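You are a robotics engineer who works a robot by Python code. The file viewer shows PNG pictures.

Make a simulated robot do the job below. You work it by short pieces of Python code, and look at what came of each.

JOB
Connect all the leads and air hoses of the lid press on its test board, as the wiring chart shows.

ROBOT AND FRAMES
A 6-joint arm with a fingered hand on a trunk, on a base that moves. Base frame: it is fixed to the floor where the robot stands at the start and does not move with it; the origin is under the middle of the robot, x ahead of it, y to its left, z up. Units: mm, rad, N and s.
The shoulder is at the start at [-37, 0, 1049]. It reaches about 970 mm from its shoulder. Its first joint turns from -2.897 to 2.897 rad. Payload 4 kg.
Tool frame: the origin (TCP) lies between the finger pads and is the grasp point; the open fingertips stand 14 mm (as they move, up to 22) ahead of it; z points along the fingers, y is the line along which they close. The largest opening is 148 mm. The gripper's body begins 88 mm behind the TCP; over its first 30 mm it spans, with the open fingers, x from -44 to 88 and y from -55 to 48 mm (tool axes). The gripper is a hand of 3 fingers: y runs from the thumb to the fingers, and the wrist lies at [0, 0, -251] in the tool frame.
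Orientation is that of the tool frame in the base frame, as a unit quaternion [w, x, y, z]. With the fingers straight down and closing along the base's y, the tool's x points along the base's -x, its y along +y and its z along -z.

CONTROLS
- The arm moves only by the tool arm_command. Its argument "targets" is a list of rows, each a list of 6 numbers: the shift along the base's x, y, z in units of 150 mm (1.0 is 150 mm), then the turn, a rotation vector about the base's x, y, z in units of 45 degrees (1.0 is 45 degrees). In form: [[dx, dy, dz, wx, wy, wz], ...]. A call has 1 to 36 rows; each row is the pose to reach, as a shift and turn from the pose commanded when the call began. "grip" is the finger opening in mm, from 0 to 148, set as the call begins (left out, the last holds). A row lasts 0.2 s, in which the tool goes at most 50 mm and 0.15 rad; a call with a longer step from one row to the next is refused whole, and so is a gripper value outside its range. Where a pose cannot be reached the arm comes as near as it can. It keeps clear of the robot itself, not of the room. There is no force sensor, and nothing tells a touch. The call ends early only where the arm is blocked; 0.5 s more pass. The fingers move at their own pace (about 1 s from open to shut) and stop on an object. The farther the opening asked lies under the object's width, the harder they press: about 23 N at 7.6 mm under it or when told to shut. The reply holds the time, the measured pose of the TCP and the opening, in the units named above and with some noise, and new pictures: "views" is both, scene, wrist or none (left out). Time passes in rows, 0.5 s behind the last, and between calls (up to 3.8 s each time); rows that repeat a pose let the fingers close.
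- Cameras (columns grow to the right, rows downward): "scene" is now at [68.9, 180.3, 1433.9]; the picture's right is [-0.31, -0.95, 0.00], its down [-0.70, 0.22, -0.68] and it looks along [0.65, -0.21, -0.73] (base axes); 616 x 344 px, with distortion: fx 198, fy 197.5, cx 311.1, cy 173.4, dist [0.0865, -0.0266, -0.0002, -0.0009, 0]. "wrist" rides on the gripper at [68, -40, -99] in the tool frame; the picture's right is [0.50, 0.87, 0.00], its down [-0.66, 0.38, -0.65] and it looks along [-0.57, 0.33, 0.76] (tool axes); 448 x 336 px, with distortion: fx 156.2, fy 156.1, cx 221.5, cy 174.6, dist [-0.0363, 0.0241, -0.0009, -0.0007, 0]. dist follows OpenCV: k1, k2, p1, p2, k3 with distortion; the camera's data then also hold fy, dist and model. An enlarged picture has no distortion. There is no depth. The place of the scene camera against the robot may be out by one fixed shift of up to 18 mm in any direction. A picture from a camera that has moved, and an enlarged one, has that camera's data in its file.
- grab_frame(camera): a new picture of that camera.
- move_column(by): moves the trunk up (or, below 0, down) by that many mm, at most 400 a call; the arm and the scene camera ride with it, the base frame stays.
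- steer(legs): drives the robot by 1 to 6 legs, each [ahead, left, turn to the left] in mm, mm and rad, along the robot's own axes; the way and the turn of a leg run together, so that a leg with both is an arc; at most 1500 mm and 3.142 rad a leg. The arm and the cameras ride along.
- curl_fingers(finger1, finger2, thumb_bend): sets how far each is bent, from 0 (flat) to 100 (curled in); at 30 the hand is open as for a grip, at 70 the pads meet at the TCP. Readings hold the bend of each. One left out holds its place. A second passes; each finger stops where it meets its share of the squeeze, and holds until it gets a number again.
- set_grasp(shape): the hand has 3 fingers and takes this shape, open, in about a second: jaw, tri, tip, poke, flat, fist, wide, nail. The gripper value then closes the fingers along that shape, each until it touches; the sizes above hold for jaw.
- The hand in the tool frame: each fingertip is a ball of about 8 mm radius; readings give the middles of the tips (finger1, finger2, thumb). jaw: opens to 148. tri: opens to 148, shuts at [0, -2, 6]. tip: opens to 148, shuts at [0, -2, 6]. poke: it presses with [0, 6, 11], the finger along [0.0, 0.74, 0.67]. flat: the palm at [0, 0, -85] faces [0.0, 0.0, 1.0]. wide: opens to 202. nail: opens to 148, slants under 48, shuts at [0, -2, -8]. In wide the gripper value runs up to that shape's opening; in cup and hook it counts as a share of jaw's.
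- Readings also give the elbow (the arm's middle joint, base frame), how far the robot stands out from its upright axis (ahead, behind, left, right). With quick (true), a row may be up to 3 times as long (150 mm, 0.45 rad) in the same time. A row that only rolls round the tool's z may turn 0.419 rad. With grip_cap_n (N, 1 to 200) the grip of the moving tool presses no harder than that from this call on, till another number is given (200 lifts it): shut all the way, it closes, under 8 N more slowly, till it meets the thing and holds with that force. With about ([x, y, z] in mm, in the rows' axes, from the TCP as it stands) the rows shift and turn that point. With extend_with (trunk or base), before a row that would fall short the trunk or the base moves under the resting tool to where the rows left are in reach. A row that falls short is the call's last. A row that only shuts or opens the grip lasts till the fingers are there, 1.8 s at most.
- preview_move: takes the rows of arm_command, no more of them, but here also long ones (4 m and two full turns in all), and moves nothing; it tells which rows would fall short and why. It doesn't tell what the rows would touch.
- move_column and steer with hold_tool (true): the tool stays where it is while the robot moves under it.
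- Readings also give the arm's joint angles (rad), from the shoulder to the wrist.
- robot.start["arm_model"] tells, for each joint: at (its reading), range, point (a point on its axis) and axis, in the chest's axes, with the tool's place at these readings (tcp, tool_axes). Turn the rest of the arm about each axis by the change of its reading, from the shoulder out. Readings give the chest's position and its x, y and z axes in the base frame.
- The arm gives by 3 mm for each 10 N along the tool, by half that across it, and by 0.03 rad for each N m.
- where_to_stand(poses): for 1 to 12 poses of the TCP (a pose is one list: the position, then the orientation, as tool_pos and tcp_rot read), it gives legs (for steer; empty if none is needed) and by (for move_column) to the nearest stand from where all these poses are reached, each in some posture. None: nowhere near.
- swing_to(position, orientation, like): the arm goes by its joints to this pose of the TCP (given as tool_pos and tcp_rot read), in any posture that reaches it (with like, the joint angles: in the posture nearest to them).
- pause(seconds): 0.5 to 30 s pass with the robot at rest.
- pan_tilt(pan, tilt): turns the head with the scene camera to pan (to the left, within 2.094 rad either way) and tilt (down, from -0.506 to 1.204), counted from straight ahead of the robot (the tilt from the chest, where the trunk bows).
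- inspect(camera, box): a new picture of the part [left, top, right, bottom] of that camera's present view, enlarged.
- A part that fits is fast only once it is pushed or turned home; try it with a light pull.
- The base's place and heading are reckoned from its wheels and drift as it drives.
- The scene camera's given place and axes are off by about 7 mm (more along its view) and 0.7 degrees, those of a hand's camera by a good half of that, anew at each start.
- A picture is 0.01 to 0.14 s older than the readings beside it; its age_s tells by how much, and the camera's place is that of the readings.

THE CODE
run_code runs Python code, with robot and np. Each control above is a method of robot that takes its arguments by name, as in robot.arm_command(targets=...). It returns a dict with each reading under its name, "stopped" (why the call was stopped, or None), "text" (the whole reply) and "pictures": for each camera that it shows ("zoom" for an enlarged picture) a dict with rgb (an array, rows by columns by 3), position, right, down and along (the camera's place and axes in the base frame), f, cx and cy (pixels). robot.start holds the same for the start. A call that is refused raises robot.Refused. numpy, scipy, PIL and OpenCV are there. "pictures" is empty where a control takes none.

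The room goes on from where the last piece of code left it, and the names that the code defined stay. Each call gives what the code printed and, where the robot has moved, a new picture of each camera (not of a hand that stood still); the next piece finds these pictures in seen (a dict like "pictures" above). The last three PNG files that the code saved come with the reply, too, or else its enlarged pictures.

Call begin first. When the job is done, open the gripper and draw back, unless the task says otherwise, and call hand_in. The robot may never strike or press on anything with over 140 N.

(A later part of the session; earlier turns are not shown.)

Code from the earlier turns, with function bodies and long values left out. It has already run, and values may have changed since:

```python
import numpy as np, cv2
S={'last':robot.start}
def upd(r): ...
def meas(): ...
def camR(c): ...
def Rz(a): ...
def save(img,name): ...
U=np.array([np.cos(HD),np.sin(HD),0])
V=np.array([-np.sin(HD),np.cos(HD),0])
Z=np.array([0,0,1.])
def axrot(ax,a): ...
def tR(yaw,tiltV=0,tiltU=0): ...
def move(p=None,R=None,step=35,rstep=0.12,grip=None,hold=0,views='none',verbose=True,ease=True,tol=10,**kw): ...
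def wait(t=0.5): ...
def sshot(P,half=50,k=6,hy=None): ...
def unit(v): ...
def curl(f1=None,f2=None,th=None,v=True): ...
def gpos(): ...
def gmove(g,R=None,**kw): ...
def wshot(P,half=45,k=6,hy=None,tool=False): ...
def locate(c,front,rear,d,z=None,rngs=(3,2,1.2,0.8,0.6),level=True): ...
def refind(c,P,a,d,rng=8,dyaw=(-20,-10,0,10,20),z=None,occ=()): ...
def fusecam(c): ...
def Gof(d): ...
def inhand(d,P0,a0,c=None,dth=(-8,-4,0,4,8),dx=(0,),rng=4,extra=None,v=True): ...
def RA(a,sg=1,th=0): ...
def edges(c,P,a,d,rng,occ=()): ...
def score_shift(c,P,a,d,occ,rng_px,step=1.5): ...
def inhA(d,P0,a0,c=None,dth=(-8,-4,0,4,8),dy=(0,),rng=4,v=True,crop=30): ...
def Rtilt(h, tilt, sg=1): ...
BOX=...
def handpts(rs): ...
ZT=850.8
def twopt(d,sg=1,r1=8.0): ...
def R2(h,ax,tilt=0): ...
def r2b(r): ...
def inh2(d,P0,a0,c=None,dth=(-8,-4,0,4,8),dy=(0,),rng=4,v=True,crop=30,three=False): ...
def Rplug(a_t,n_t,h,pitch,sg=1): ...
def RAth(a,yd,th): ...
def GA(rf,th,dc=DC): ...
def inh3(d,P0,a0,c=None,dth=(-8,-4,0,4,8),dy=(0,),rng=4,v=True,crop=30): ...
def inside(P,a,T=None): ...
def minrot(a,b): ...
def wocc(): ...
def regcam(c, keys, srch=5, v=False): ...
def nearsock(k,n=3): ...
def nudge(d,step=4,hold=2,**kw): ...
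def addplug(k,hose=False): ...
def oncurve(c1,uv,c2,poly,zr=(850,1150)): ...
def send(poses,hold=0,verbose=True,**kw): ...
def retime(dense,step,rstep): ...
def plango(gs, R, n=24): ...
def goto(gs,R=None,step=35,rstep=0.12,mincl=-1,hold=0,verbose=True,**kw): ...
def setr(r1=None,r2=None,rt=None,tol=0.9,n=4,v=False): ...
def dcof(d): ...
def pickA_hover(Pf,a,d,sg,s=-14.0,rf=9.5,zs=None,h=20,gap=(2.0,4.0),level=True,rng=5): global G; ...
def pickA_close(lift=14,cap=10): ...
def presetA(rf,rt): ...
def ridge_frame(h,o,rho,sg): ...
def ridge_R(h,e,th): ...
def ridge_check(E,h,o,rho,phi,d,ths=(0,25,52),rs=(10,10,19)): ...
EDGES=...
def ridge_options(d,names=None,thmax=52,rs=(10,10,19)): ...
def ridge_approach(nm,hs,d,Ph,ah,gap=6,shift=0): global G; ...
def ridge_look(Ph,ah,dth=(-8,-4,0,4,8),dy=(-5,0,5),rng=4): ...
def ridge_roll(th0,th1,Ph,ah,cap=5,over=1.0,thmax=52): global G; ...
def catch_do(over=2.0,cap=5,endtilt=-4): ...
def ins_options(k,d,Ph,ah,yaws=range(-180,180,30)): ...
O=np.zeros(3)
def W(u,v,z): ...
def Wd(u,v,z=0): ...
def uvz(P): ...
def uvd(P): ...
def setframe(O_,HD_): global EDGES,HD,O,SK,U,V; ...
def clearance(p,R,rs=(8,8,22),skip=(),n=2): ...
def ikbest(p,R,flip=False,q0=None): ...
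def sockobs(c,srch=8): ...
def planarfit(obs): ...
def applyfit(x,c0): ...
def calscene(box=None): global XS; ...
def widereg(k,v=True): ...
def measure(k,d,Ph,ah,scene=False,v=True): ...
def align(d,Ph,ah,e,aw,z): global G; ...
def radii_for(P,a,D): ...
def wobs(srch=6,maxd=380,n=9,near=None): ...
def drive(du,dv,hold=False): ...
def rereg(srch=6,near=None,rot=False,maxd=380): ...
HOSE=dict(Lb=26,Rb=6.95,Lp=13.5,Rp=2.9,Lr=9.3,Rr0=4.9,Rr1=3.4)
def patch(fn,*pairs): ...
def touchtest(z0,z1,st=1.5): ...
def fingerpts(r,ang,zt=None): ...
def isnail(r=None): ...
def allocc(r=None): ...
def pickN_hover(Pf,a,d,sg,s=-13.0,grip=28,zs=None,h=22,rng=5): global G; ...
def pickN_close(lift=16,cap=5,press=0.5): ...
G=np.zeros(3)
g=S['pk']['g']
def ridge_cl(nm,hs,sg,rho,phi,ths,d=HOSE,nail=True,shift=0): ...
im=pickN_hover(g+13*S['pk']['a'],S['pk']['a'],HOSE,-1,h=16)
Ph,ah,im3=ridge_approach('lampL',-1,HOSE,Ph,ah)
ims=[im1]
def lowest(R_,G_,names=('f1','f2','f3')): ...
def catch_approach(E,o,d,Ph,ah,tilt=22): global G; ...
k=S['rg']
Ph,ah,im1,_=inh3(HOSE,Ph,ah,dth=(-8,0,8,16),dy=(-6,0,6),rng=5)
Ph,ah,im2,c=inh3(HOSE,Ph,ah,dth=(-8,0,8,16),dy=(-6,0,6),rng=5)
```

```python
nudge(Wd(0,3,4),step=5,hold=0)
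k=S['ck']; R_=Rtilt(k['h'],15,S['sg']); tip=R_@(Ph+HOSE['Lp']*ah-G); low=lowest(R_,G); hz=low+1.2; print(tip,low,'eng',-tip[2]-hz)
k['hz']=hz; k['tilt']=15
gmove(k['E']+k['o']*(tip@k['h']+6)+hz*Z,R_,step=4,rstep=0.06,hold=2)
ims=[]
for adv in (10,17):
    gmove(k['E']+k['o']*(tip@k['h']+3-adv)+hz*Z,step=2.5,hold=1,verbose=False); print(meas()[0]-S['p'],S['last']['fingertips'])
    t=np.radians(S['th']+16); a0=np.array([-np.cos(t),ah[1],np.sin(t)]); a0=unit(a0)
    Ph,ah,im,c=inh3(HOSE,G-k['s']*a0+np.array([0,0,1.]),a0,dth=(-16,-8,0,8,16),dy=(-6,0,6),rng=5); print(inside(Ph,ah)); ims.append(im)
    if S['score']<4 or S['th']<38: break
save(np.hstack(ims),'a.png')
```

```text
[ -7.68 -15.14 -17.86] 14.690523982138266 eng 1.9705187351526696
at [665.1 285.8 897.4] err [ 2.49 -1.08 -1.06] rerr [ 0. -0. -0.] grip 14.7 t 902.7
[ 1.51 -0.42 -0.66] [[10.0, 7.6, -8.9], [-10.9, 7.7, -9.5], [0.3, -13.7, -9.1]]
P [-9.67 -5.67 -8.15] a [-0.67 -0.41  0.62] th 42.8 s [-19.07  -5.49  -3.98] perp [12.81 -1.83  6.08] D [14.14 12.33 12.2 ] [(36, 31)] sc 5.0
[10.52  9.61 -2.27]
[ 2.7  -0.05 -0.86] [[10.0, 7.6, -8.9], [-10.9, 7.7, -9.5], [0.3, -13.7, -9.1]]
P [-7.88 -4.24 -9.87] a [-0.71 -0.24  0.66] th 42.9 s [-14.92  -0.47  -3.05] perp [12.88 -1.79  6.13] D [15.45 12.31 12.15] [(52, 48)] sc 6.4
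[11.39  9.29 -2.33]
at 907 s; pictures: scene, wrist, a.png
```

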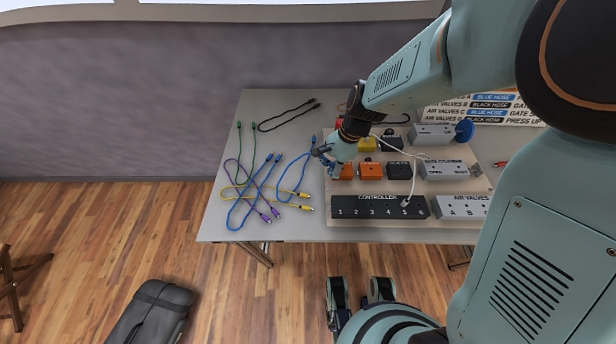

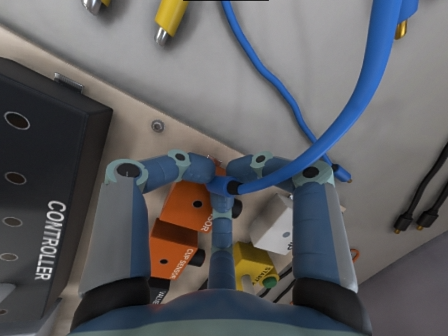

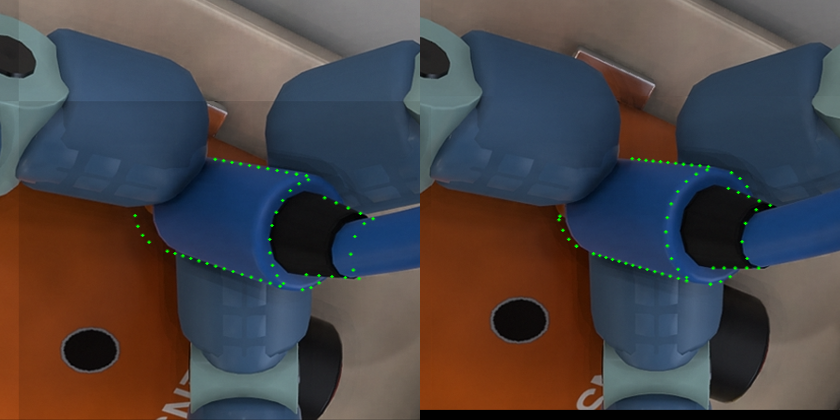

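```python
nudge([0,0,14],step=5,hold=0)
goto([W(580,470,925),W(690,505,905),W(700,505,ZT+40)],RA(Wd(1,-0.3,0),-1),step=20)
Ph,ah,im0,c=inh3(HOSE,Ph,ah,dth=(-8,0,8),dy=(-6,0,6),rng=5); print(inside(Ph,ah),S['last']['fingertips'],S['last']['bend'])
r=curl(76,76,76); r=wait(0.5); print(r['fingertips'])
c=wshot(np.array([0,0,0.]),50,5,45,tool=True); save(c['rgb'],'b.png')
Ph2,ah2,im1,c=inh3(HOSE,Ph+[0,0,19],ah,c=c,dth=(-16,-8,0,8,16),dy=(-8,0,8),rng=7); print(inside(Ph2,ah2))
save(np.hstack([im0,im1]),'a.png')
```

```text
at [700.  505.  890.8] err [ 0.24 -1.08 -0.6 ] grip 12.9 q [-0.41  0.64  0.    1.32 -0.09  1.01 -0.83]
P [ -7.63  -2.94 -10.01] a [-0.73 -0.14  0.67] th 42.6 s [-13.23   0.62  -3.63] perp [12.61 -2.    6.04] D [14.43 10.23 12.9 ] [(45, 39)] sc 6.2
[ 9.42  9.52 -1.65] [[9.8, 5.9, -8.9], [-10.5, 6.9, -10.1], [0.3, -13.7, -9.1]] [73.0, 73.0, 60.0]
curl 76 76 76 -> [72.0, 72.0, 61.0] [[11.0, 6.8, -7.2], [-11.4, 7.6, -8.1], [-0.3, -14.2, -6.3]] 8.2 None
[[11.0, 6.8, -7.2], [-11.4, 7.6, -8.1], [-0.3, -14.2, -6.3]]
P [-0.88  0.4   5.14] a [-0.42 -0.13  0.9 ] th 64.7 s [-16.91  -8.33  -8.65] perp [  5.47 -15.17  -4.36] D [ 6.96 16.38 16.41] [(22, 19)] sc 1.7
[ 4.78  3.03 10.89]
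at 913 s; pictures: scene, wrist, b.png, a.png
```

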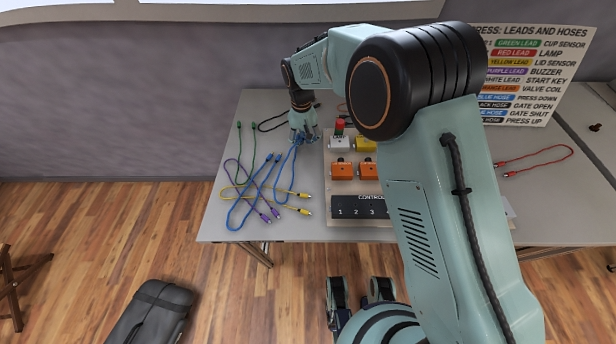

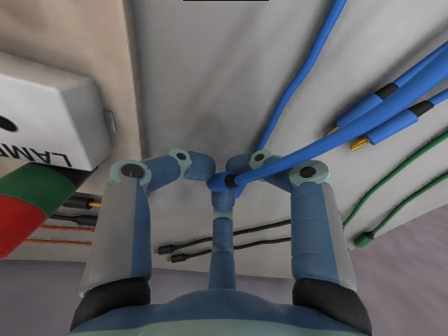

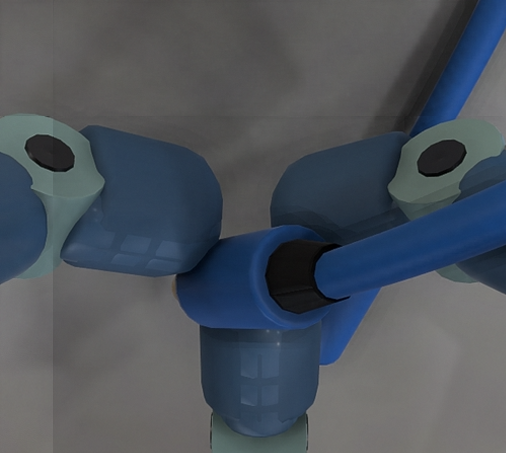

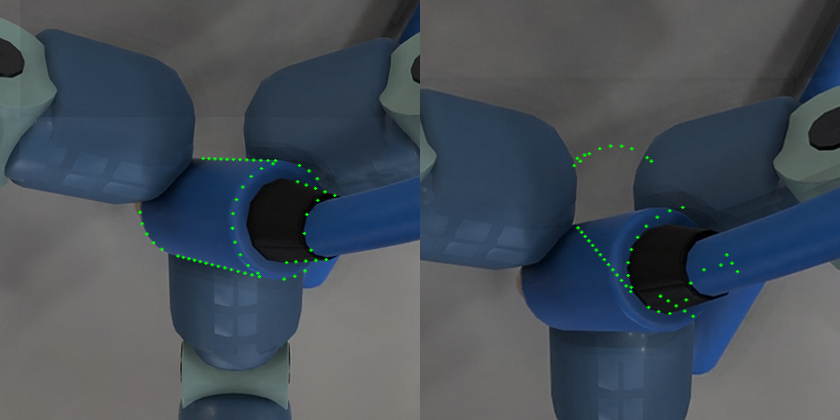

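```python
gmove(W(700,480,ZT+26),step=10,verbose=False); r=move(grip=44,hold=4,verbose=False); nudge(Wd(25,0,10),step=10,hold=0); nudge([0,0,45],step=20,hold=0)
r=move(grip=5,hold=6,grip_cap_n=200,verbose=False); print(r['fingertips'],r['bend'])
for b in (62,58,55,50): curl(th=b)
r=move(grip=5,hold=6,verbose=False); print(r['fingertips'],r['bend'])
for b in (72,74): curl(f1=b)
r=move(grip=60,hold=4,verbose=False)
cs=sshot(W(620,560,857),60,5,50); save(cs['rgb'],'b.png')
```

```text
[[8.7, 4.9, -8.2], [-8.8, 5.0, -8.2], [-0.5, -9.5, -8.2]] [73.0, 73.0, 62.0]
curl None None 62 -> [73.0, 73.0, 63.0] [[8.7, 4.9, -8.2], [-8.8, 5.0, -8.2], [-0.5, -13.8, -2.3]] 7.3 None
curl None None 58 -> [73.0, 73.0, 58.0] [[8.7, 4.9, -8.2], [-8.8, 5.0, -8.2], [-0.8, -22.8, -1.5]] 15.3 None
curl None None 55 -> [73.0, 73.0, 57.0] [[8.7, 4.9, -8.2], [-8.8, 5.0, -8.2], [-0.3, -26.0, -1.4]] 17.9 None
curl None None 50 -> [73.0, 73.0, 42.0] [[8.7, 4.9, -8.2], [-8.8, 5.0, -8.2], [0.2, -33.8, -0.8]] 25.9 None
[[8.9, 4.3, -8.8], [-8.8, 5.0, -8.2], [0.4, -10.0, -8.9]] [74.0, 74.0, 62.0]
curl 72 None None -> [74.0, 73.0, 62.0] [[1.1, 1.5, -0.3], [-10.3, 6.1, -7.8], [0.2, -11.7, -6.4]] 0.0 None
curl 74 None None -> [73.0, 73.0, 62.0] [[2.5, 0.8, 1.3], [-10.0, 6.1, -7.9], [-0.8, -11.0, -8.3]] 0.6 None
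at 931 s; pictures: scene, wrist, b.png
```

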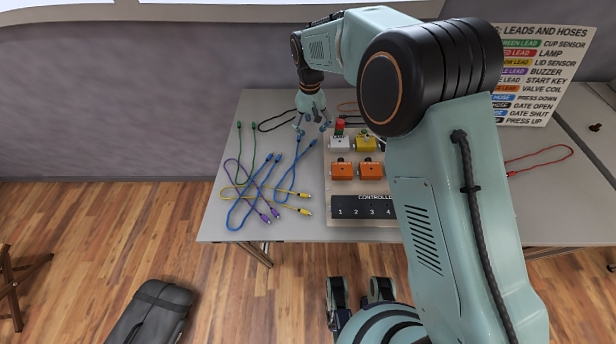

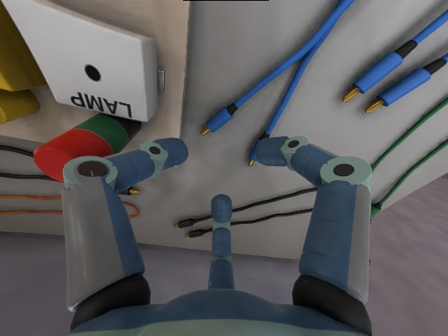

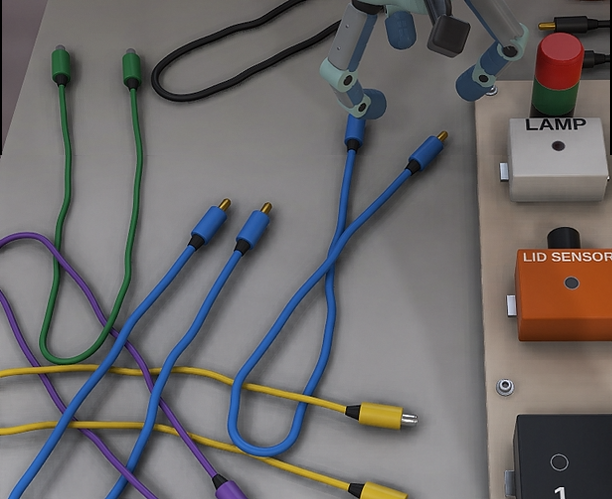

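```python
G=np.zeros(3); goto([W(740,590,900)],tR(0),grip=20); wait(0.5); print(S['last']['fingertips'],S['last']['bend'])
curl(66,66,57); r=wait(1.0); print(r['fingertips'],r['bend'])
curl(68,68,None); r=wait(1.0); print(r['fingertips'],r['bend'])
curl(69,69,None); r=wait(1.0); print(r['fingertips'],r['bend'])
c=wshot(np.array([0,0,-5.]),55,5,45,tool=True); save(c['rgb'],'a.png')
zt=np.mean([t[2] for t in r['fingertips']])
touchtest(ZT+zt+13,ZT+zt+2)
nudge([0,0,30],step=10,hold=0)
```

```text
at [740. 590. 900.] err [-0.05  0.24 -2.8 ] grip 19.4 q [-0.5   0.87  0.    0.82 -0.09  1.29 -1.32]
[[15.0, 9.2, -7.6], [-15.5, 8.7, -8.4], [-0.1, -17.8, -8.0]] [70.0, 70.0, 58.0]
curl 66 66 57 -> [72.0, 71.0, 57.0] [[7.9, 3.1, 0.2], [-7.8, 3.7, 0.2], [-0.2, -24.2, -1.5]] 14.3 None
[[13.1, 8.6, 6.0], [-12.9, 8.7, 6.7], [-0.8, -33.5, 5.9]] [66.0, 66.0, 56.0]
curl 68 68 None -> [68.0, 68.0, 56.0] [[9.8, 6.1, 6.2], [-10.1, 6.0, 6.8], [-0.8, -33.5, 5.9]] 25.9 None
[[9.8, 6.1, 6.2], [-10.1, 6.0, 6.8], [-0.8, -33.5, 5.9]] [68.0, 68.0, 56.0]
curl 69 69 None -> [69.0, 69.0, 56.0] [[7.6, 4.8, 5.5], [-8.5, 4.3, 6.1], [-0.8, -33.5, 5.9]] 24.6 None
[[7.6, 4.8, 5.5], [-8.5, 4.3, 6.1], [-0.8, -33.5, 5.9]] [69.0, 69.0, 56.0]
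cmd 869.6 meas 870.0 cam 869.7  tip height 13.2 [ 9.   9.5 33.5] [5.5 6.1 5.9]
cmd 868.1 meas 865.6 cam 867.7  tip height 10.0 [ 9.   9.5 33.5] [5.5 6.1 5.9]
cmd 866.6 meas 865.5 cam 864.6  tip height 8.4 [ 9.   9.5 33.5] [5.5 6.1 5.9]
cmd 865.1 meas 865.8 cam 865.2  tip height 8.7 [ 9.   9.5 32.9] [5.5 6.1 6.5]
cmd 863.6 meas 865.5 cam 864.9  tip height 8.5 [ 9.   9.5 33.7] [5.5 6.1 6.2]
cmd 862.1 meas 864.5 cam 865.2  tip height 7.9 [10.1  8.4 33.7] [5.5 6.7 6.2]
cmd 860.6 meas 863.8 cam 864.6  tip height 8.1 [ 9.4 13.7 33. ] [5.3 5.3 5.3]
cmd 859.1 meas 863.6 cam 864.3  tip height 8.0 [ 9.4  9.5 33. ] [5.3 4.8 5.3]
at 950 s; pictures: scene, wrist, a.png
```

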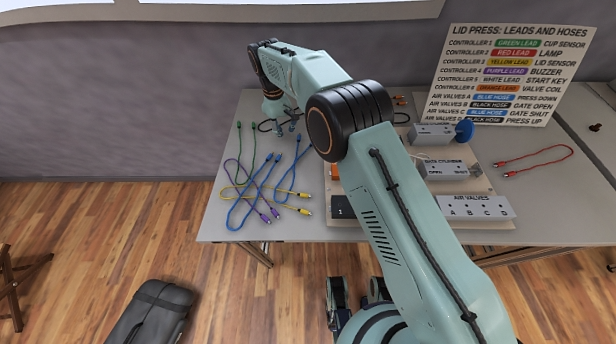

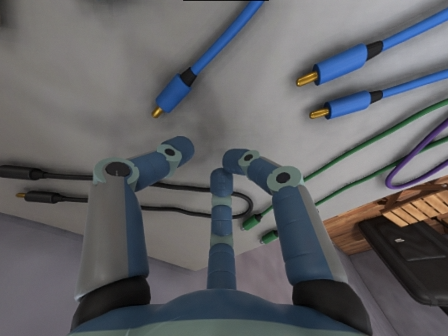

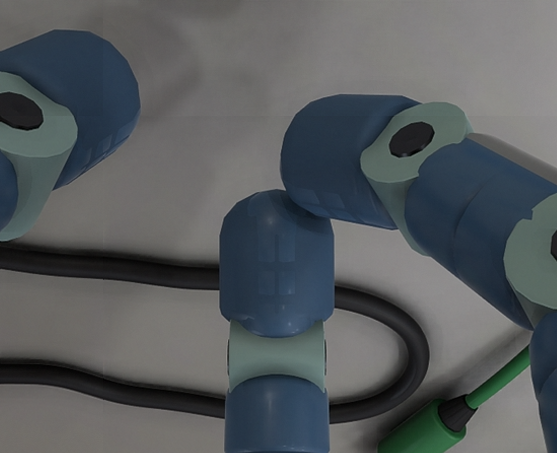

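```python
upd(robot.set_grasp(shape='jaw')); move(grip=40,hold=3,verbose=False)
G=np.zeros(3); goto([W(700,500,915)],tR(-20),hold=2)
c=fusecam(wshot(W(700,490,857),70,5,55)); save(c['rgb'],'a.png')
```

```text
at [700. 500. 915.] err [ 1.11 -0.66  1.  ] grip 39.8 q [-0.4   0.59  0.    1.29 -0.08  1.09 -1.05]
at 956 s; pictures: scene, wrist, a.png
```

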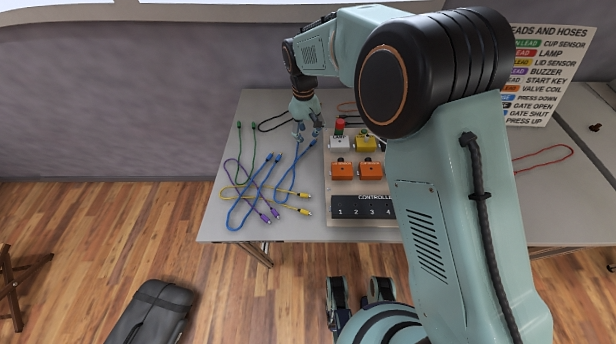

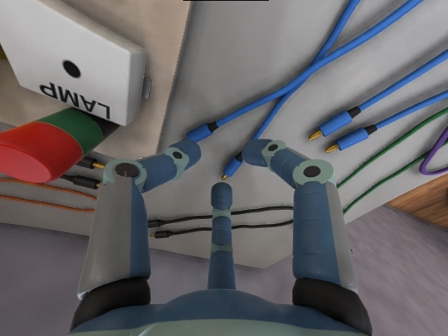

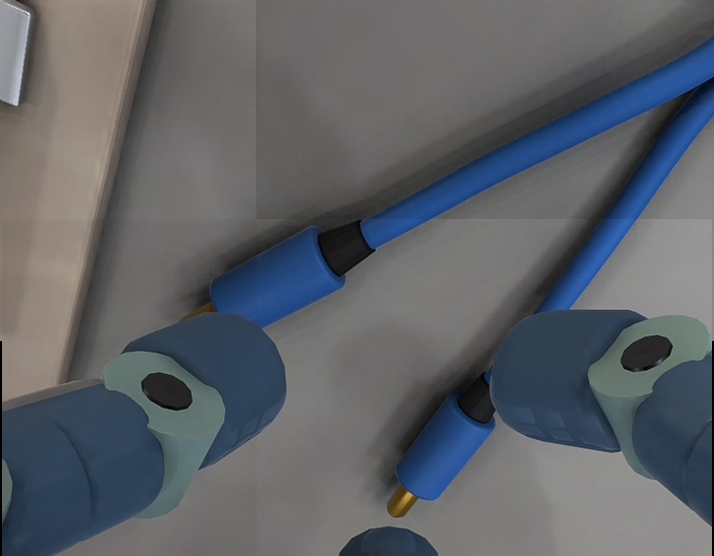

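```python
def pickA_close(lift=14,cap=4,press=2.0,look=True):
    k=S['pk']; g=k['g']; R_=RA(k['a'],S['sg']); yd=R_[:,1]; d=k['d']
    gmove(np.r_[(g+yd*k['gap'][0])[:2],gpos()[2]],R_,step=10,verbose=False,grip_cap_n=cap)
    gmove(g+yd*k['gap'][0]+[0,0,4],step=7,verbose=False)
    r=gmove(g+yd*0.5+[0,0,2],step=2,verbose=False)
    r=gmove(g+yd*0.5-[0,0,press-1],step=2,hold=1,verbose=False); print('down',r['fingertips'],meas()[0]-S['p'])
    curl(th=76,v=False); r=wait(0.5); print('shut',r['fingertips'],meas()[0]-S['p'])
    r=gmove(g+[0,0,lift],step=6,verbose=False); print('up',r['fingertips'])
    T=np.array(r['fingertips']); ah=np.array([S['sg'],0,0.]); Ph=(T[0]+T[1])/4+T[2]/2+[0,0,2]-k['s']*ah
    return inh3(d,Ph,ah,dy=(-6,0,6),rng=5)
Pf,af=locate(c,(222,308),(332,255),HOSE)
presetA(9.5,27.0)
im=pickA_hover(Pf,af,HOSE,-1,s=-13.0)
Ph,ah,im1,c=pickA_close(); wait(5); Ph,ah,im2,c=inh3(HOSE,Ph,ah,dth=(-8,0,8),rng=4); print(S['last']['fingertips'])
save(np.hstack([im,im1,im2]),'a.png')
```

```text
plug [718.04 467.43 857.35] [ 0.8 -0.6  0. ] [(64, 61)]
setr [None, None, 27.0] -> [10.25 10.38 25.81] calls 1
[[9.0, 4.9, 6.1], [-9.1, 5.0, 6.4], [-0.6, -25.8, 6.0]]
plug [717.06 467.93 857.45] [ 0.8 -0.6 -0. ] [(64, 48)] score 6.7
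hover corr [-2.84 -0.69  0.  ] zerr -1.6 clear [(10.1, 'board', 'f3'), (15.3, 'lamp', 'f3')]
down [[7.6, 5.5, 4.4], [-9.1, 5.0, 6.4], [-0.2, -25.3, 4.6]] [1.29 0.13 0.  ]
shut [[8.9, 5.1, 5.6], [-9.1, 5.0, 6.4], [-0.1, -24.6, 6.1]] [-0.31 -0.47  0.1 ]
up [[8.9, 5.1, 5.6], [-9.1, 5.0, 6.4], [0.2, -24.3, 6.0]]
P [-13.85  -9.68  19.97] a [-0.99 -0.03 -0.09] th -5.2 s [-21.83  -3.98 -12.25] perp [-16.36 -13.94 -15.18] D [21.59 20.16 21.36] [(60, 55)] sc 5.7
P [-13.96  -9.13  21.06] a [-1.   -0.01 -0.01] th -0.8 s [-22.76  -4.77 -13.81] perp [-15.78 -14.73 -15.26] D [21.12 20.38 21.6 ] [(69, 61)] sc 7.1
[[8.9, 5.1, 5.6], [-9.1, 5.0, 6.4], [0.2, -24.3, 6.0]]
at 975 s; pictures: scene, wrist, a.png
```

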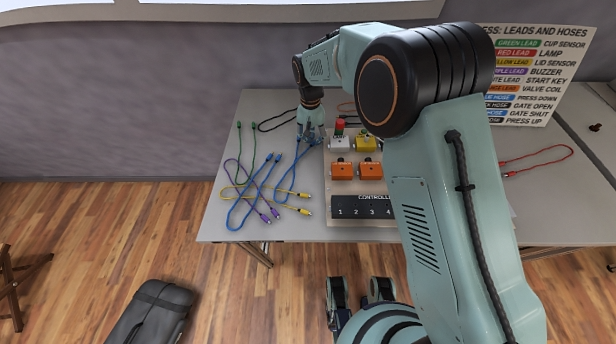

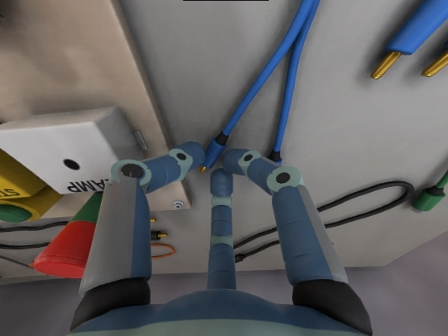

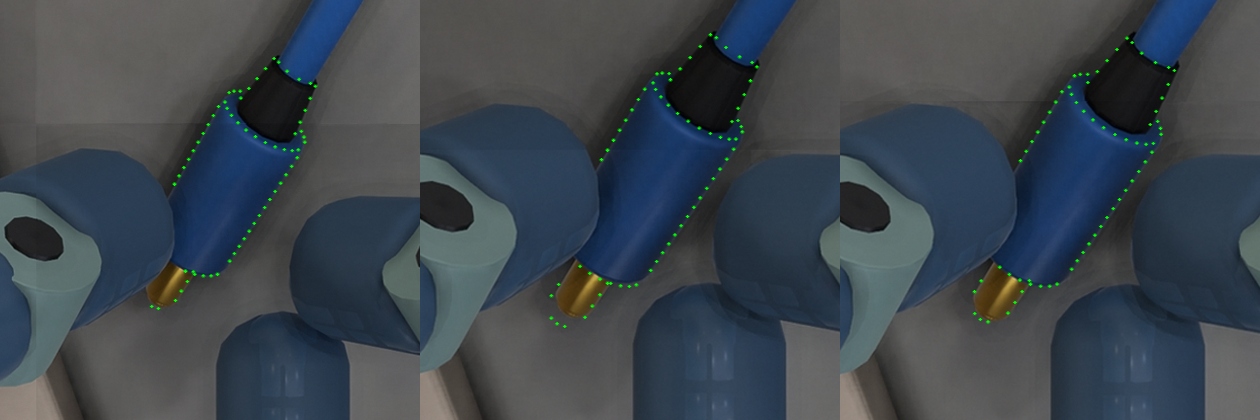

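```python
def pickA_close(lift=14,cap=5,press=1.5,look=True):
    k=S['pk']; g=k['g']; R_=RA(k['a'],S['sg']); yd=R_[:,1]; d=k['d']
    gmove(np.r_[(g+yd*k['gap'][0])[:2],gpos()[2]],R_,step=10,verbose=False)
    gmove(g+yd*k['gap'][0]+[0,0,4],step=7,verbose=False)
    r=gmove(g+yd*1.0-[0,0,press-1],step=2,hold=1,verbose=False); print('down',r['fingertips'],meas()[0]-S['p'])
    r=move(grip=0,grip_cap_n=cap,hold=6,verbose=False); print('shut',r['fingertips'],meas()[0]-S['p'])
    r=gmove(g+[0,0,lift],step=6,verbose=False); print('up',r['fingertips'])
    T=np.array(r['fingertips']); ah=np.array([S['sg'],0,0.]); Ph=(T[0]+T[1])/4+T[2]/2+[0,0,2]-k['s']*ah
    return inh3(d,Ph,ah,dy=(-6,0,6),rng=5)
Ph,ah,im1,c=pickA_close(); wait(5); Ph,ah,im2,c=inh3(HOSE,Ph,ah,dth=(-8,0,8),rng=4); print(S['last']['fingertips'])
save(np.hstack([im1,im2]),'a.png')
```

```text
down [[8.9, 5.1, 5.6], [-8.0, 4.8, 5.9], [0.2, -22.5, 5.8]] [ 0.3  -0.28  1.3 ]
shut [[6.0, 3.8, 4.3], [-6.0, 4.0, 5.6], [-0.4, -22.8, 5.4]] [-0.1  -0.58  1.1 ]
up [[6.0, 3.8, 4.3], [-6.1, 4.3, 5.6], [-0.4, -22.8, 5.4]]
P [-14.62  -8.4    8.26] a [-1.    0.   -0.05] th -2.7 s [-20.41  -8.39 -14.08] perp [-4.92 -3.05 -3.52] D [13.16 13.07 14.82] [(49, 45)] sc 6.1
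P [-14.9   -8.31   8.57] a [-1.    0.   -0.05] th -2.9 s [-20.64  -8.62 -14.33] perp [-5.33 -3.41 -3.9 ] D [13.25 13.07 14.99] [(48, 43)] sc 6.2
[[6.0, 3.8, 4.3], [-6.1, 4.3, 5.6], [-0.4, -22.8, 5.4]]
at 986 s; pictures: scene, wrist, a.png
```

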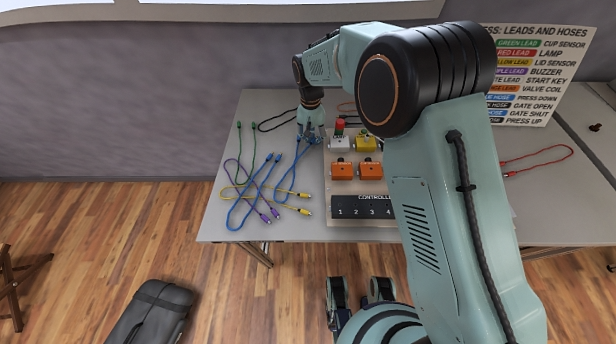

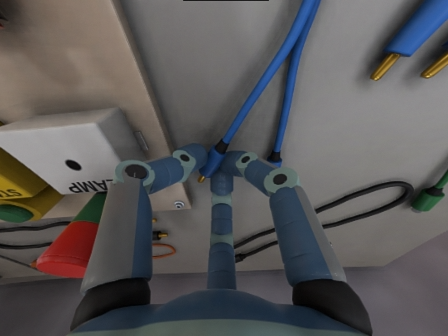

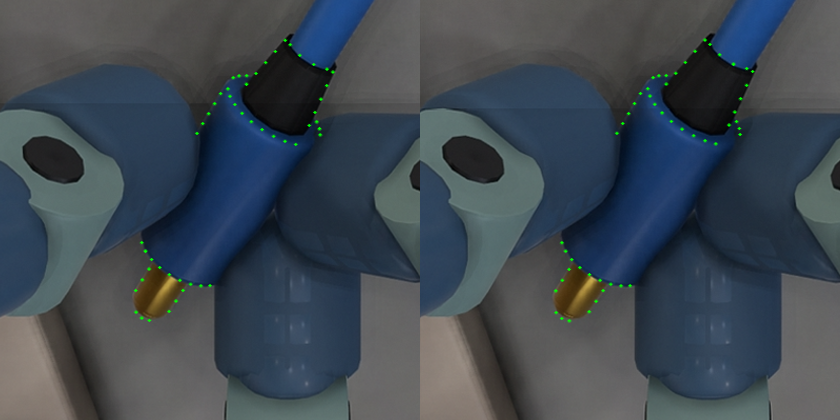

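```python
Ph,ah,im0=ridge_approach('lampL',-1,HOSE,Ph,ah); ims=[im0]
if S['score']>4:
    Ph,ah,im1=ridge_roll(0,26,Ph,ah,cap=5); ims.append(im1)
    if S['score']>3.5 and S['th']>8:
        Ph,ah,im2=ridge_roll(26,52,Ph,ah,cap=5); ims.append(im2); print(meas()[0]-S['p'])
save(np.hstack(ims),'a.png')
```

```text
at [768.  252.3 911.3] err [2.13 0.55 5.01] rerr [-0.01 -0.01  0.  ] grip 0.0 t 993.1
P [-18.8  -11.02   9.14] a [-0.96 -0.13 -0.24] th -14.2 s [-24.95 -13.6  -16.88] perp [-10.62  -4.52  -5.46] D [14.88 12.8   6.93] [(23, 17)] sc 1.8
   axis vs seat: along normal 5.6, across 2.1; axis err n 13.1 deg, across 9.9 deg inside [12.73  6.57 -5.2 ] [[6.5, 2.5, 4.6], [-6.1, 2.6, 7.7], [-0.7, -13.1, 8.1]]
at 993 s; pictures: scene, wrist, a.png
```

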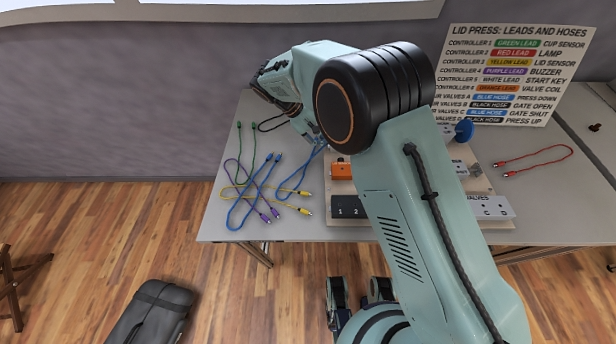

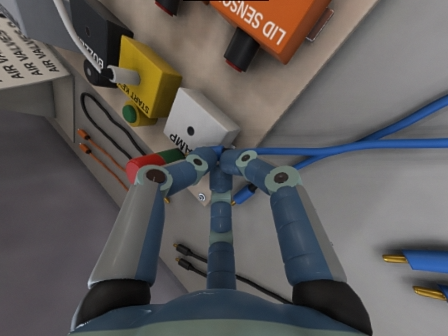

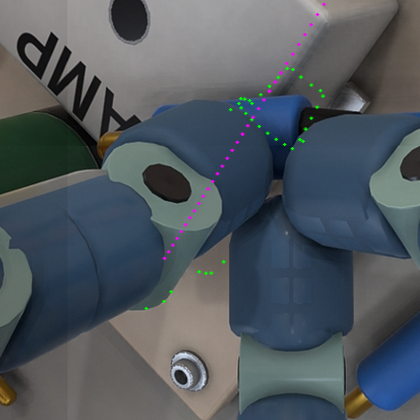

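```python
nudge(S['rg']['nrm']*8+[0,0,10],step=5,hold=0); G=np.zeros(3)
move(S['p']+Wd(-10,25,25),tR(-20),step=12,grip=40,hold=2,verbose=False)
c=fusecam(wshot(W(680,440,875),80,5,60)); save(c['rgb'],'a.png')
cs=sshot(W(640,480,857),50,5,40); save(cs['rgb'],'b.png')
```

```text
at 997 s; pictures: scene, wrist, a.png, b.png
```

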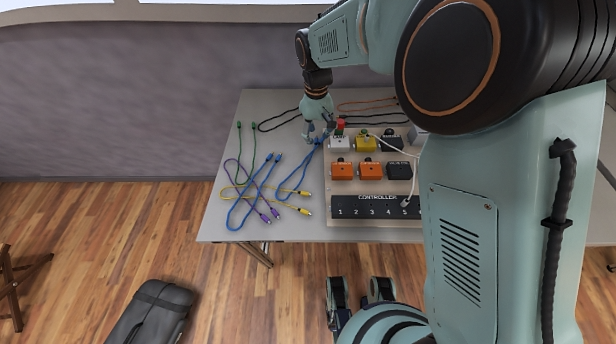

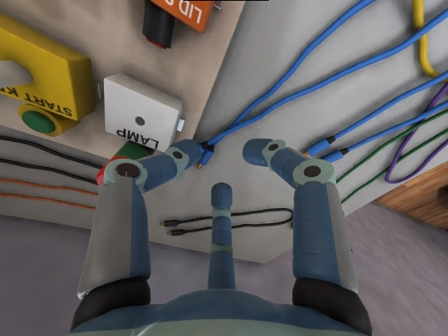

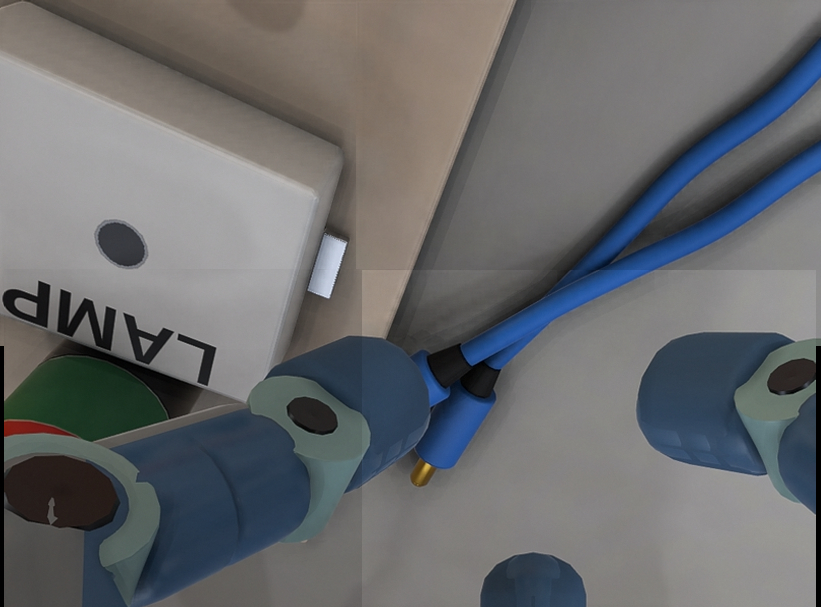

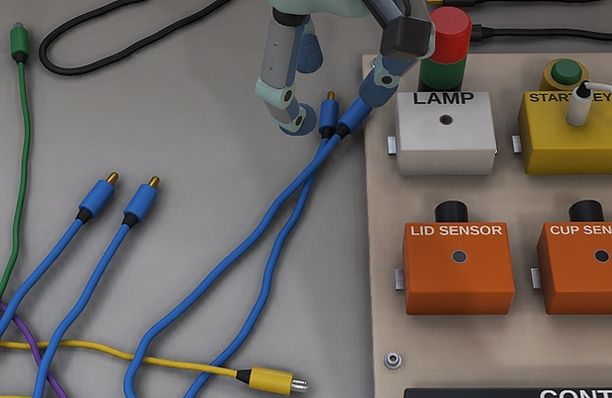

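```python
def thumbpose(push,roll=11,grip=110):
    # thumb lowest; its pad faces along push
    global G
    if isnail(): upd(robot.set_grasp(shape='jaw'))
    r=move(grip=grip,hold=4,verbose=False,grip_cap_n=200); y=unit(push); z=-Z; R_=np.array([np.cross(y,z),y,z]).T
    return axrot(np.cross(y,Z),np.radians(roll))@R_,np.array(r['fingertips'][2])
def sweep(pts,push,h=9.8,up=45,step=8,roll=11,grip=110):
    global G
    R_,Gt=thumbpose(push,roll,grip); P=[W(p[0],p[1],p[2] if len(p)>2 else ZT+h) for p in pts]; zt=max(S['p'][2],P[0][2]+75)
    for p_ in P: print('  cl',clearance(p_-R_@Gt,R_,(63,63,63),skip=('table',)),end='')
    G=np.zeros(3); goto([np.r_[S['p'][:2],zt],np.r_[(P[0]-R_@Gt)[:2],zt]],R_,verbose=False); G=Gt
    gmove(P[0]+[0,0,14],step=18,verbose=False); gmove(P[0],step=6,hold=1,verbose=False); print('\n down',meas()[0]-S['p'])
    for p_ in P[1:]: gmove(p_,step=step,verbose=False)
    print(' end',meas()[0]-S['p']); gmove(P[-1]-unit(P[-1]-P[-2])*4+[0,0,up],step=14,hold=1,verbose=False)
sweep([(655,458),(680,480),(700,540)],V)
c=fusecam(wshot(W(710,540,857),80,5,60)); save(c['rgb'],'a.png')
cs=sshot(W(660,540,857),50,5,40); save(cs['rgb'],'b.png')
```

```text
cl [(9.5, 'board', 'f3'), (20.5, 'lamp', 'f3')]  cl [(30.1, 'board', 'f3'), (41.8, 'lamp', 'f3')]  cl [(87.2, 'board', 'f3'), (99.5, 'lamp', 'f3')]
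 down [ 1.41 -0.54 -0.11]
 end [ 0.06 -2.52 -1.51]
at 1014 s; pictures: scene, wrist, a.png, b.png
```

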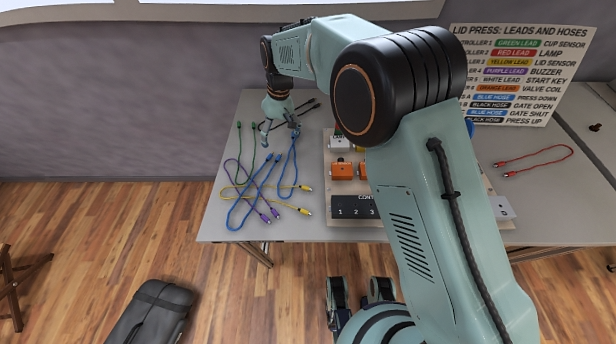

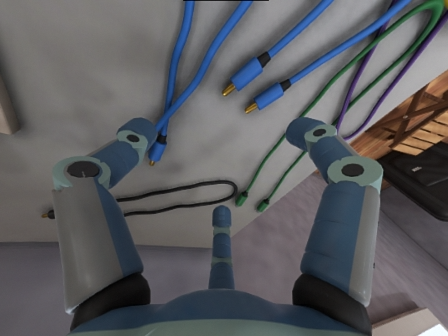

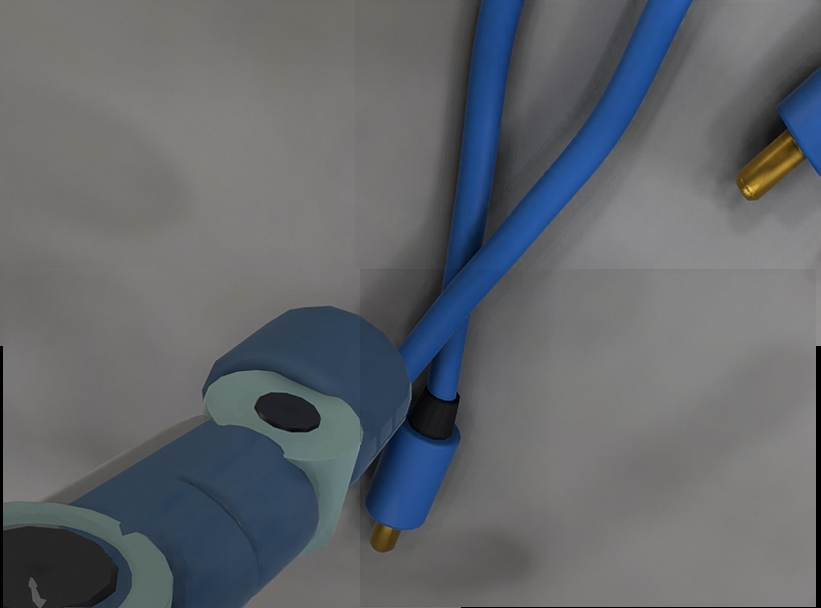

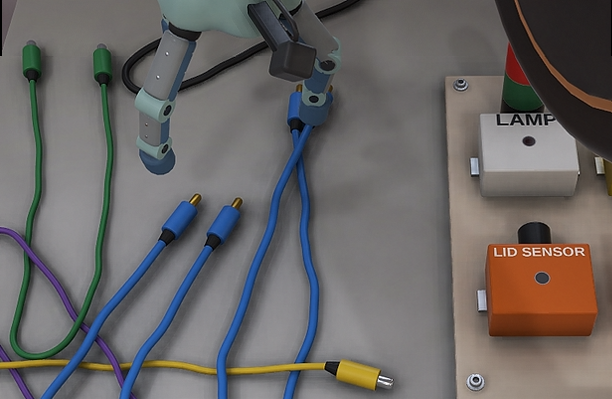

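```python
nudge(Wd(5,-45,15),step=15,hold=3)
c=fusecam(wshot(W(750,540,857),50,6,40)); save(c['rgb'],'a.png')
def topview(c,u,v,half=70,z=None,res=0.25,grid=20):
    z=ZT+7 if z is None else z; us=np.arange(u+half,u-half,-res);vs=np.arange(v+half,v-half,-res)
    Xw=O+us[:,None,None]*U+vs[None,:,None]*V+z*Z
    Xc=(Xw-c['position'])@camR(c); zc=np.maximum(Xc[...,2],1e-3)
    im=cv2.remap(c['rgb'],(c['f']*Xc[...,0]/zc+c['cx']).astype(np.float32),(c['f']*Xc[...,1]/zc+c['cy']).astype(np.float32),cv2.INTER_CUBIC); ov=im.copy()
    for u_ in np.arange(np.ceil((u-half)/grid)*grid,u+half,grid):
        y=int((u+half-u_)/res); cv2.line(ov,(0,y),(im.shape[1],y),(0,255,255),1)
        for i_ in (im,ov): cv2.putText(i_,str(int(u_)),(2,y-2),0,0.42,(255,255,0),1)
    for v_ in np.arange(np.ceil((v-half)/grid)*grid,v+half,grid):
        x=int((v+half-v_)/res); cv2.line(ov,(x,0),(x,im.shape[0]),(0,255,255),1)
        for i_ in (im,ov): cv2.putText(i_,str(int(v_)),(x+2,12),0,0.42,(255,255,0),1)
    return cv2.addWeighted(im,0.78,ov,0.22,0)
print(O,W(0,0,0)); save(topview(c,745,540),'b.png')
```

```text
[1.39 2.34 0.  ] [1.39 2.34 0.  ]
at 1016 s; pictures: scene, wrist, a.png, b.png
```

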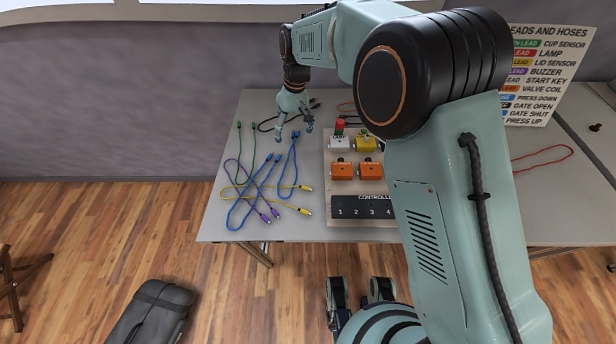

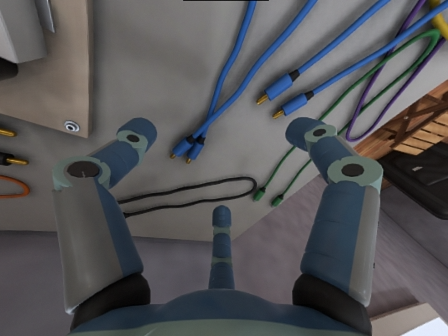

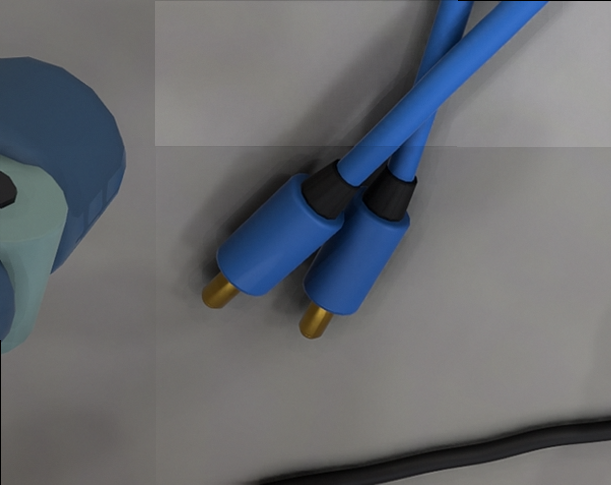

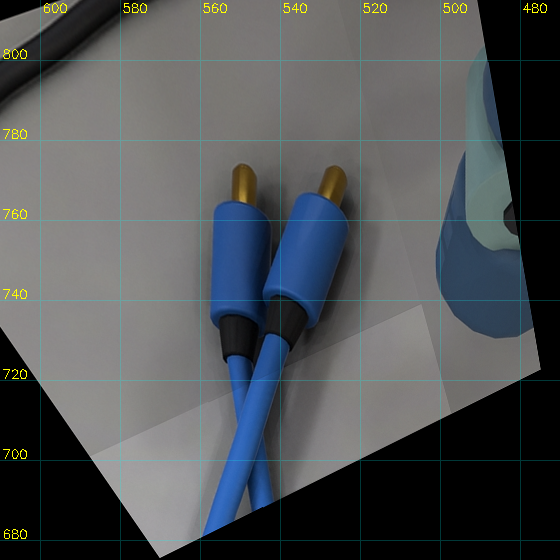

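```python
sweep([(790,538),(768,538),(762,525),(758,512)],-V)
nudge(Wd(-15,35,10),step=15,hold=3)
c=fusecam(wshot(W(750,520,857),70,5,55)); save(topview(c,745,520),'b.png')
```

```text
cl [(8.9, 'board', 'f2'), (32.4, 'lamp', 'f2')]  cl [(8.9, 'board', 'f2'), (21.3, 'lamp', 'f2')]  cl [(7.0, 'board', 'f2'), (7.5, 'lamp', 'f2')]  cl [(-5.6, 'lamp', 'f2'), (7.0, 'board', 'f2')]
 down [ 1.33 -0.32 -1.41]
 end [ 0.31  1.74 -1.91]
at 1035 s; pictures: scene, wrist, b.png
```

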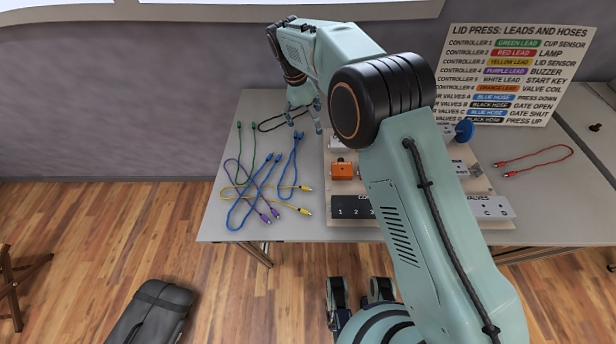

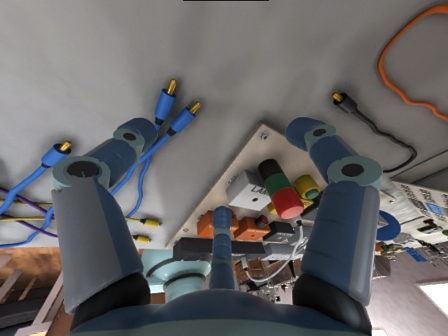

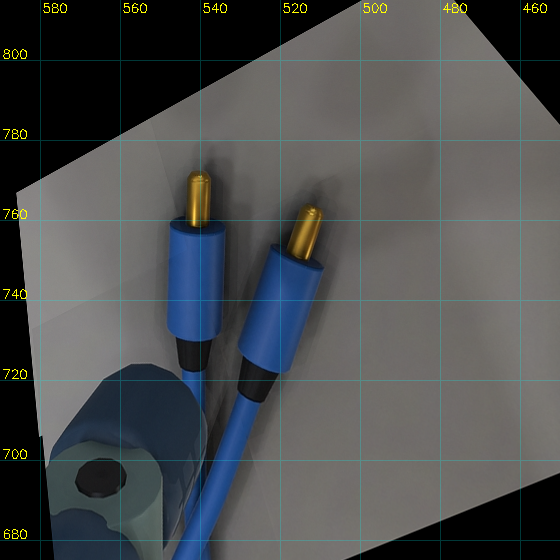

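```python
patch(sweep,("for p_ in P: print('  cl',clearance(p_-R_@Gt,R_,(63,63,63),skip=('table',)),end='')","cl=min(clearance(p_-R_@Gt,R_,(grip/2+8,)*3,skip=('table',))[0] for p_ in P); print('cl',cl,end=''); assert cl[0]>0"))
nudge(Wd(-40,20,10),step=20,hold=0)
sweep([(778,527),(752,529),(745,545),(742,580)],V)
nudge(Wd(0,-60,10),step=15,hold=3)
c=fusecam(wshot(W(735,540,857),75,5,55)); save(topview(c,735,545),'b.png')
```

```text
cl (76.8, 'board', 'f3')
 down [ 1.47 -0.53 -1.81]
 end [ 0.63 -1.27 -1.51]
at 1057 s; pictures: scene, wrist, b.png
```

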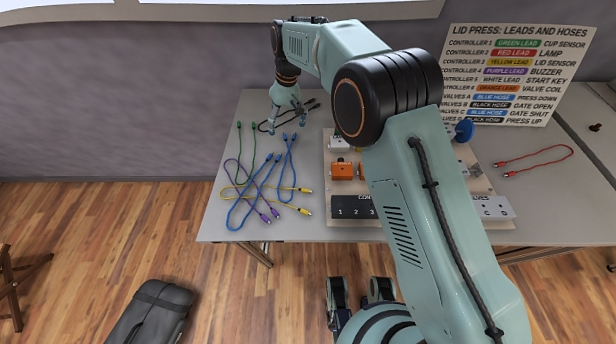

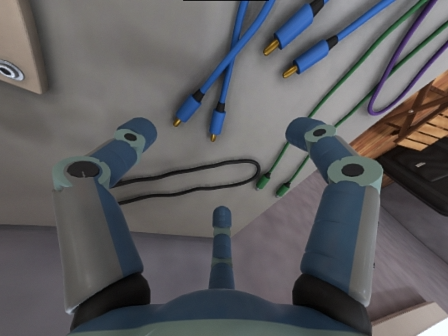

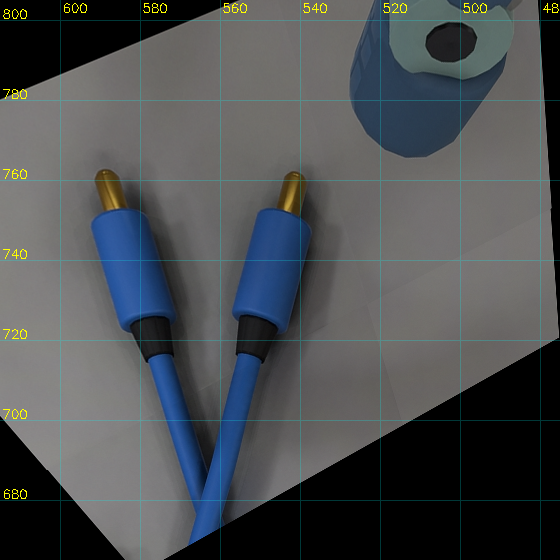

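```python
def findp(c,uv,h,d,zs=None,rng=5,occ=()):
    zs=ZT if zs is None else zs
    return refind(c,W(uv[0],uv[1],zs+d['Rb']-0.2),unit(Wd(h[0],h[1],0)),d,rng=rng,dyaw=(-12,-6,0,6,12),occ=occ)
Pf,af=findp(c,(749,544),(0.97,-0.23),HOSE)
# corner catch check with a typical in-hand state
for nm in ('lamp','lid','ctrl'):
    b=BOX[nm]; E=W(b[0],b[3]-5.5,b[4]); Gt=np.array([-2,-3.,-12]); out=[]
    for tilt,adv,hz in ((35,-14,16),(35,-1,16),(20,-1,16),(0,-1,16)):
        R_=Rtilt(U,tilt,-1); p=E+adv*U+hz*Z-R_@Gt; q,e,m=ikbest(p,R_); out.append((tilt,round(m,2) if e<2e-3 else -9,clearance(p,R_,(14,14,15),n=1)[0]))
    print(nm,'(jaw fingers now)',out)
G=np.zeros(3); upd(robot.set_grasp(shape='nail')); move(S['p']+[0,0,5],RA(af,-1),grip=25,step=15,hold=3,verbose=False)
for nm in ('lamp','lid','ctrl'):
    b=BOX[nm]; E=W(b[0],b[3]-5.5,b[4]); Gt=np.array([-2,-3.,-12]); out=[]
    for tilt,adv,hz in ((35,-14,16),(35,-1,16),(20,-1,16),(0,-1,16)):
        R_=Rtilt(U,tilt,-1); p=E+adv*U+hz*Z-R_@Gt; q,e,m=ikbest(p,R_); out.append((tilt,round(m,2) if e<2e-3 else -9,clearance(p,R_,(14,14,15),n=1)[0]))
    print(nm,out)
im=pickN_hover(Pf,af,HOSE,-1,s=-14.5,grip=25)
Ph,ah,im2,c=pickN_close(cap=4); save(np.hstack([im,im2]),'a.png')
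```

```text
plug [749.5  543.81 857.55] [ 0.97 -0.25 -0.  ] [(78, 71)] score 7.8
lamp (jaw fingers now) [(35, np.float64(0.31), (-0.6, 'lamp', 'f2')), (35, np.float64(0.26), (-3.3, 'lamp', 'f2')), (20, np.float64(0.63), (-3.5, 'lamp', 'f2')), (0, np.float64(0.91), (-5.0, 'lamp', 'f3'))]
lid (jaw fingers now) [(35, np.float64(0.59), (-0.6, 'lid', 'f2')), (35, np.float64(0.56), (-3.3, 'lid', 'f2')), (20, np.float64(0.78), (-3.5, 'lid', 'f2')), (0, np.float64(0.51), (-5.0, 'lid', 'f3'))]
ctrl (jaw fingers now) [(35, np.float64(0.48), (-0.6, 'ctrl', 'f2')), (35, np.float64(0.52), (-3.3, 'ctrl', 'f2')), (20, np.float64(0.37), (-3.5, 'ctrl', 'f2')), (0, np.float64(0.15), (-5.0, 'ctrl', 'f3'))]
lamp [(35, np.float64(0.31), (1.3, 'lamp', 'f2')), (35, np.float64(0.26), (0.8, 'lamp', 'f2')), (20, np.float64(0.63), (2.4, 'lamp', 'f2')), (0, np.float64(0.91), (4.9, 'lamp', 'f3'))]
lid [(35, np.float64(0.59), (1.3, 'lid', 'f2')), (35, np.float64(0.56), (0.8, 'lid', 'f2')), (20, np.float64(0.78), (2.4, 'lid', 'f2')), (0, np.float64(0.51), (4.9, 'lid', 'f3'))]
ctrl [(35, np.float64(0.48), (1.3, 'ctrl', 'f2')), (35, np.float64(0.52), (0.8, 'ctrl', 'f2')), (20, np.float64(0.37), (2.4, 'ctrl', 'f2')), (0, np.float64(0.15), (4.9, 'ctrl', 'f3'))]
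plug [749.78 543.88 857.65] [ 0.97 -0.26  0.  ] [(60, 47)] score 6.0
hover corr [-1.32  0.68  0.  ] zerr -1.0 clear [(54.7, 'board', 'f3'), (69.2, 'lamp', 'f3')] [[16.6, 10.6, -8.3], [-18.1, 10.3, -7.8], [0.1, -20.2, -8.5]]
down [[17.5, 10.6, -8.4], [-18.1, 10.3, -7.8], [0.1, -20.2, -8.5]] [ 0.49  0.62 -0.1 ] tip h 7.1
shut [[14.3, 9.0, -8.6], [-11.0, 7.3, -10.1], [0.1, -17.0, -8.6]]
up [[14.3, 9.0, -8.6], [-12.5, 7.1, -10.0], [0.1, -17.0, -8.6]]
P [-16.54  -3.99  -7.66] a [-1.   -0.08  0.01] th 0.8 s [-31.79  -4.94 -15.57] perp [-0.5  -2.29 -0.71] D [10.52 10.98 14.3 ] [(42, 40)] sc 6.3
at 1072 s; pictures: scene, wrist, a.png
```

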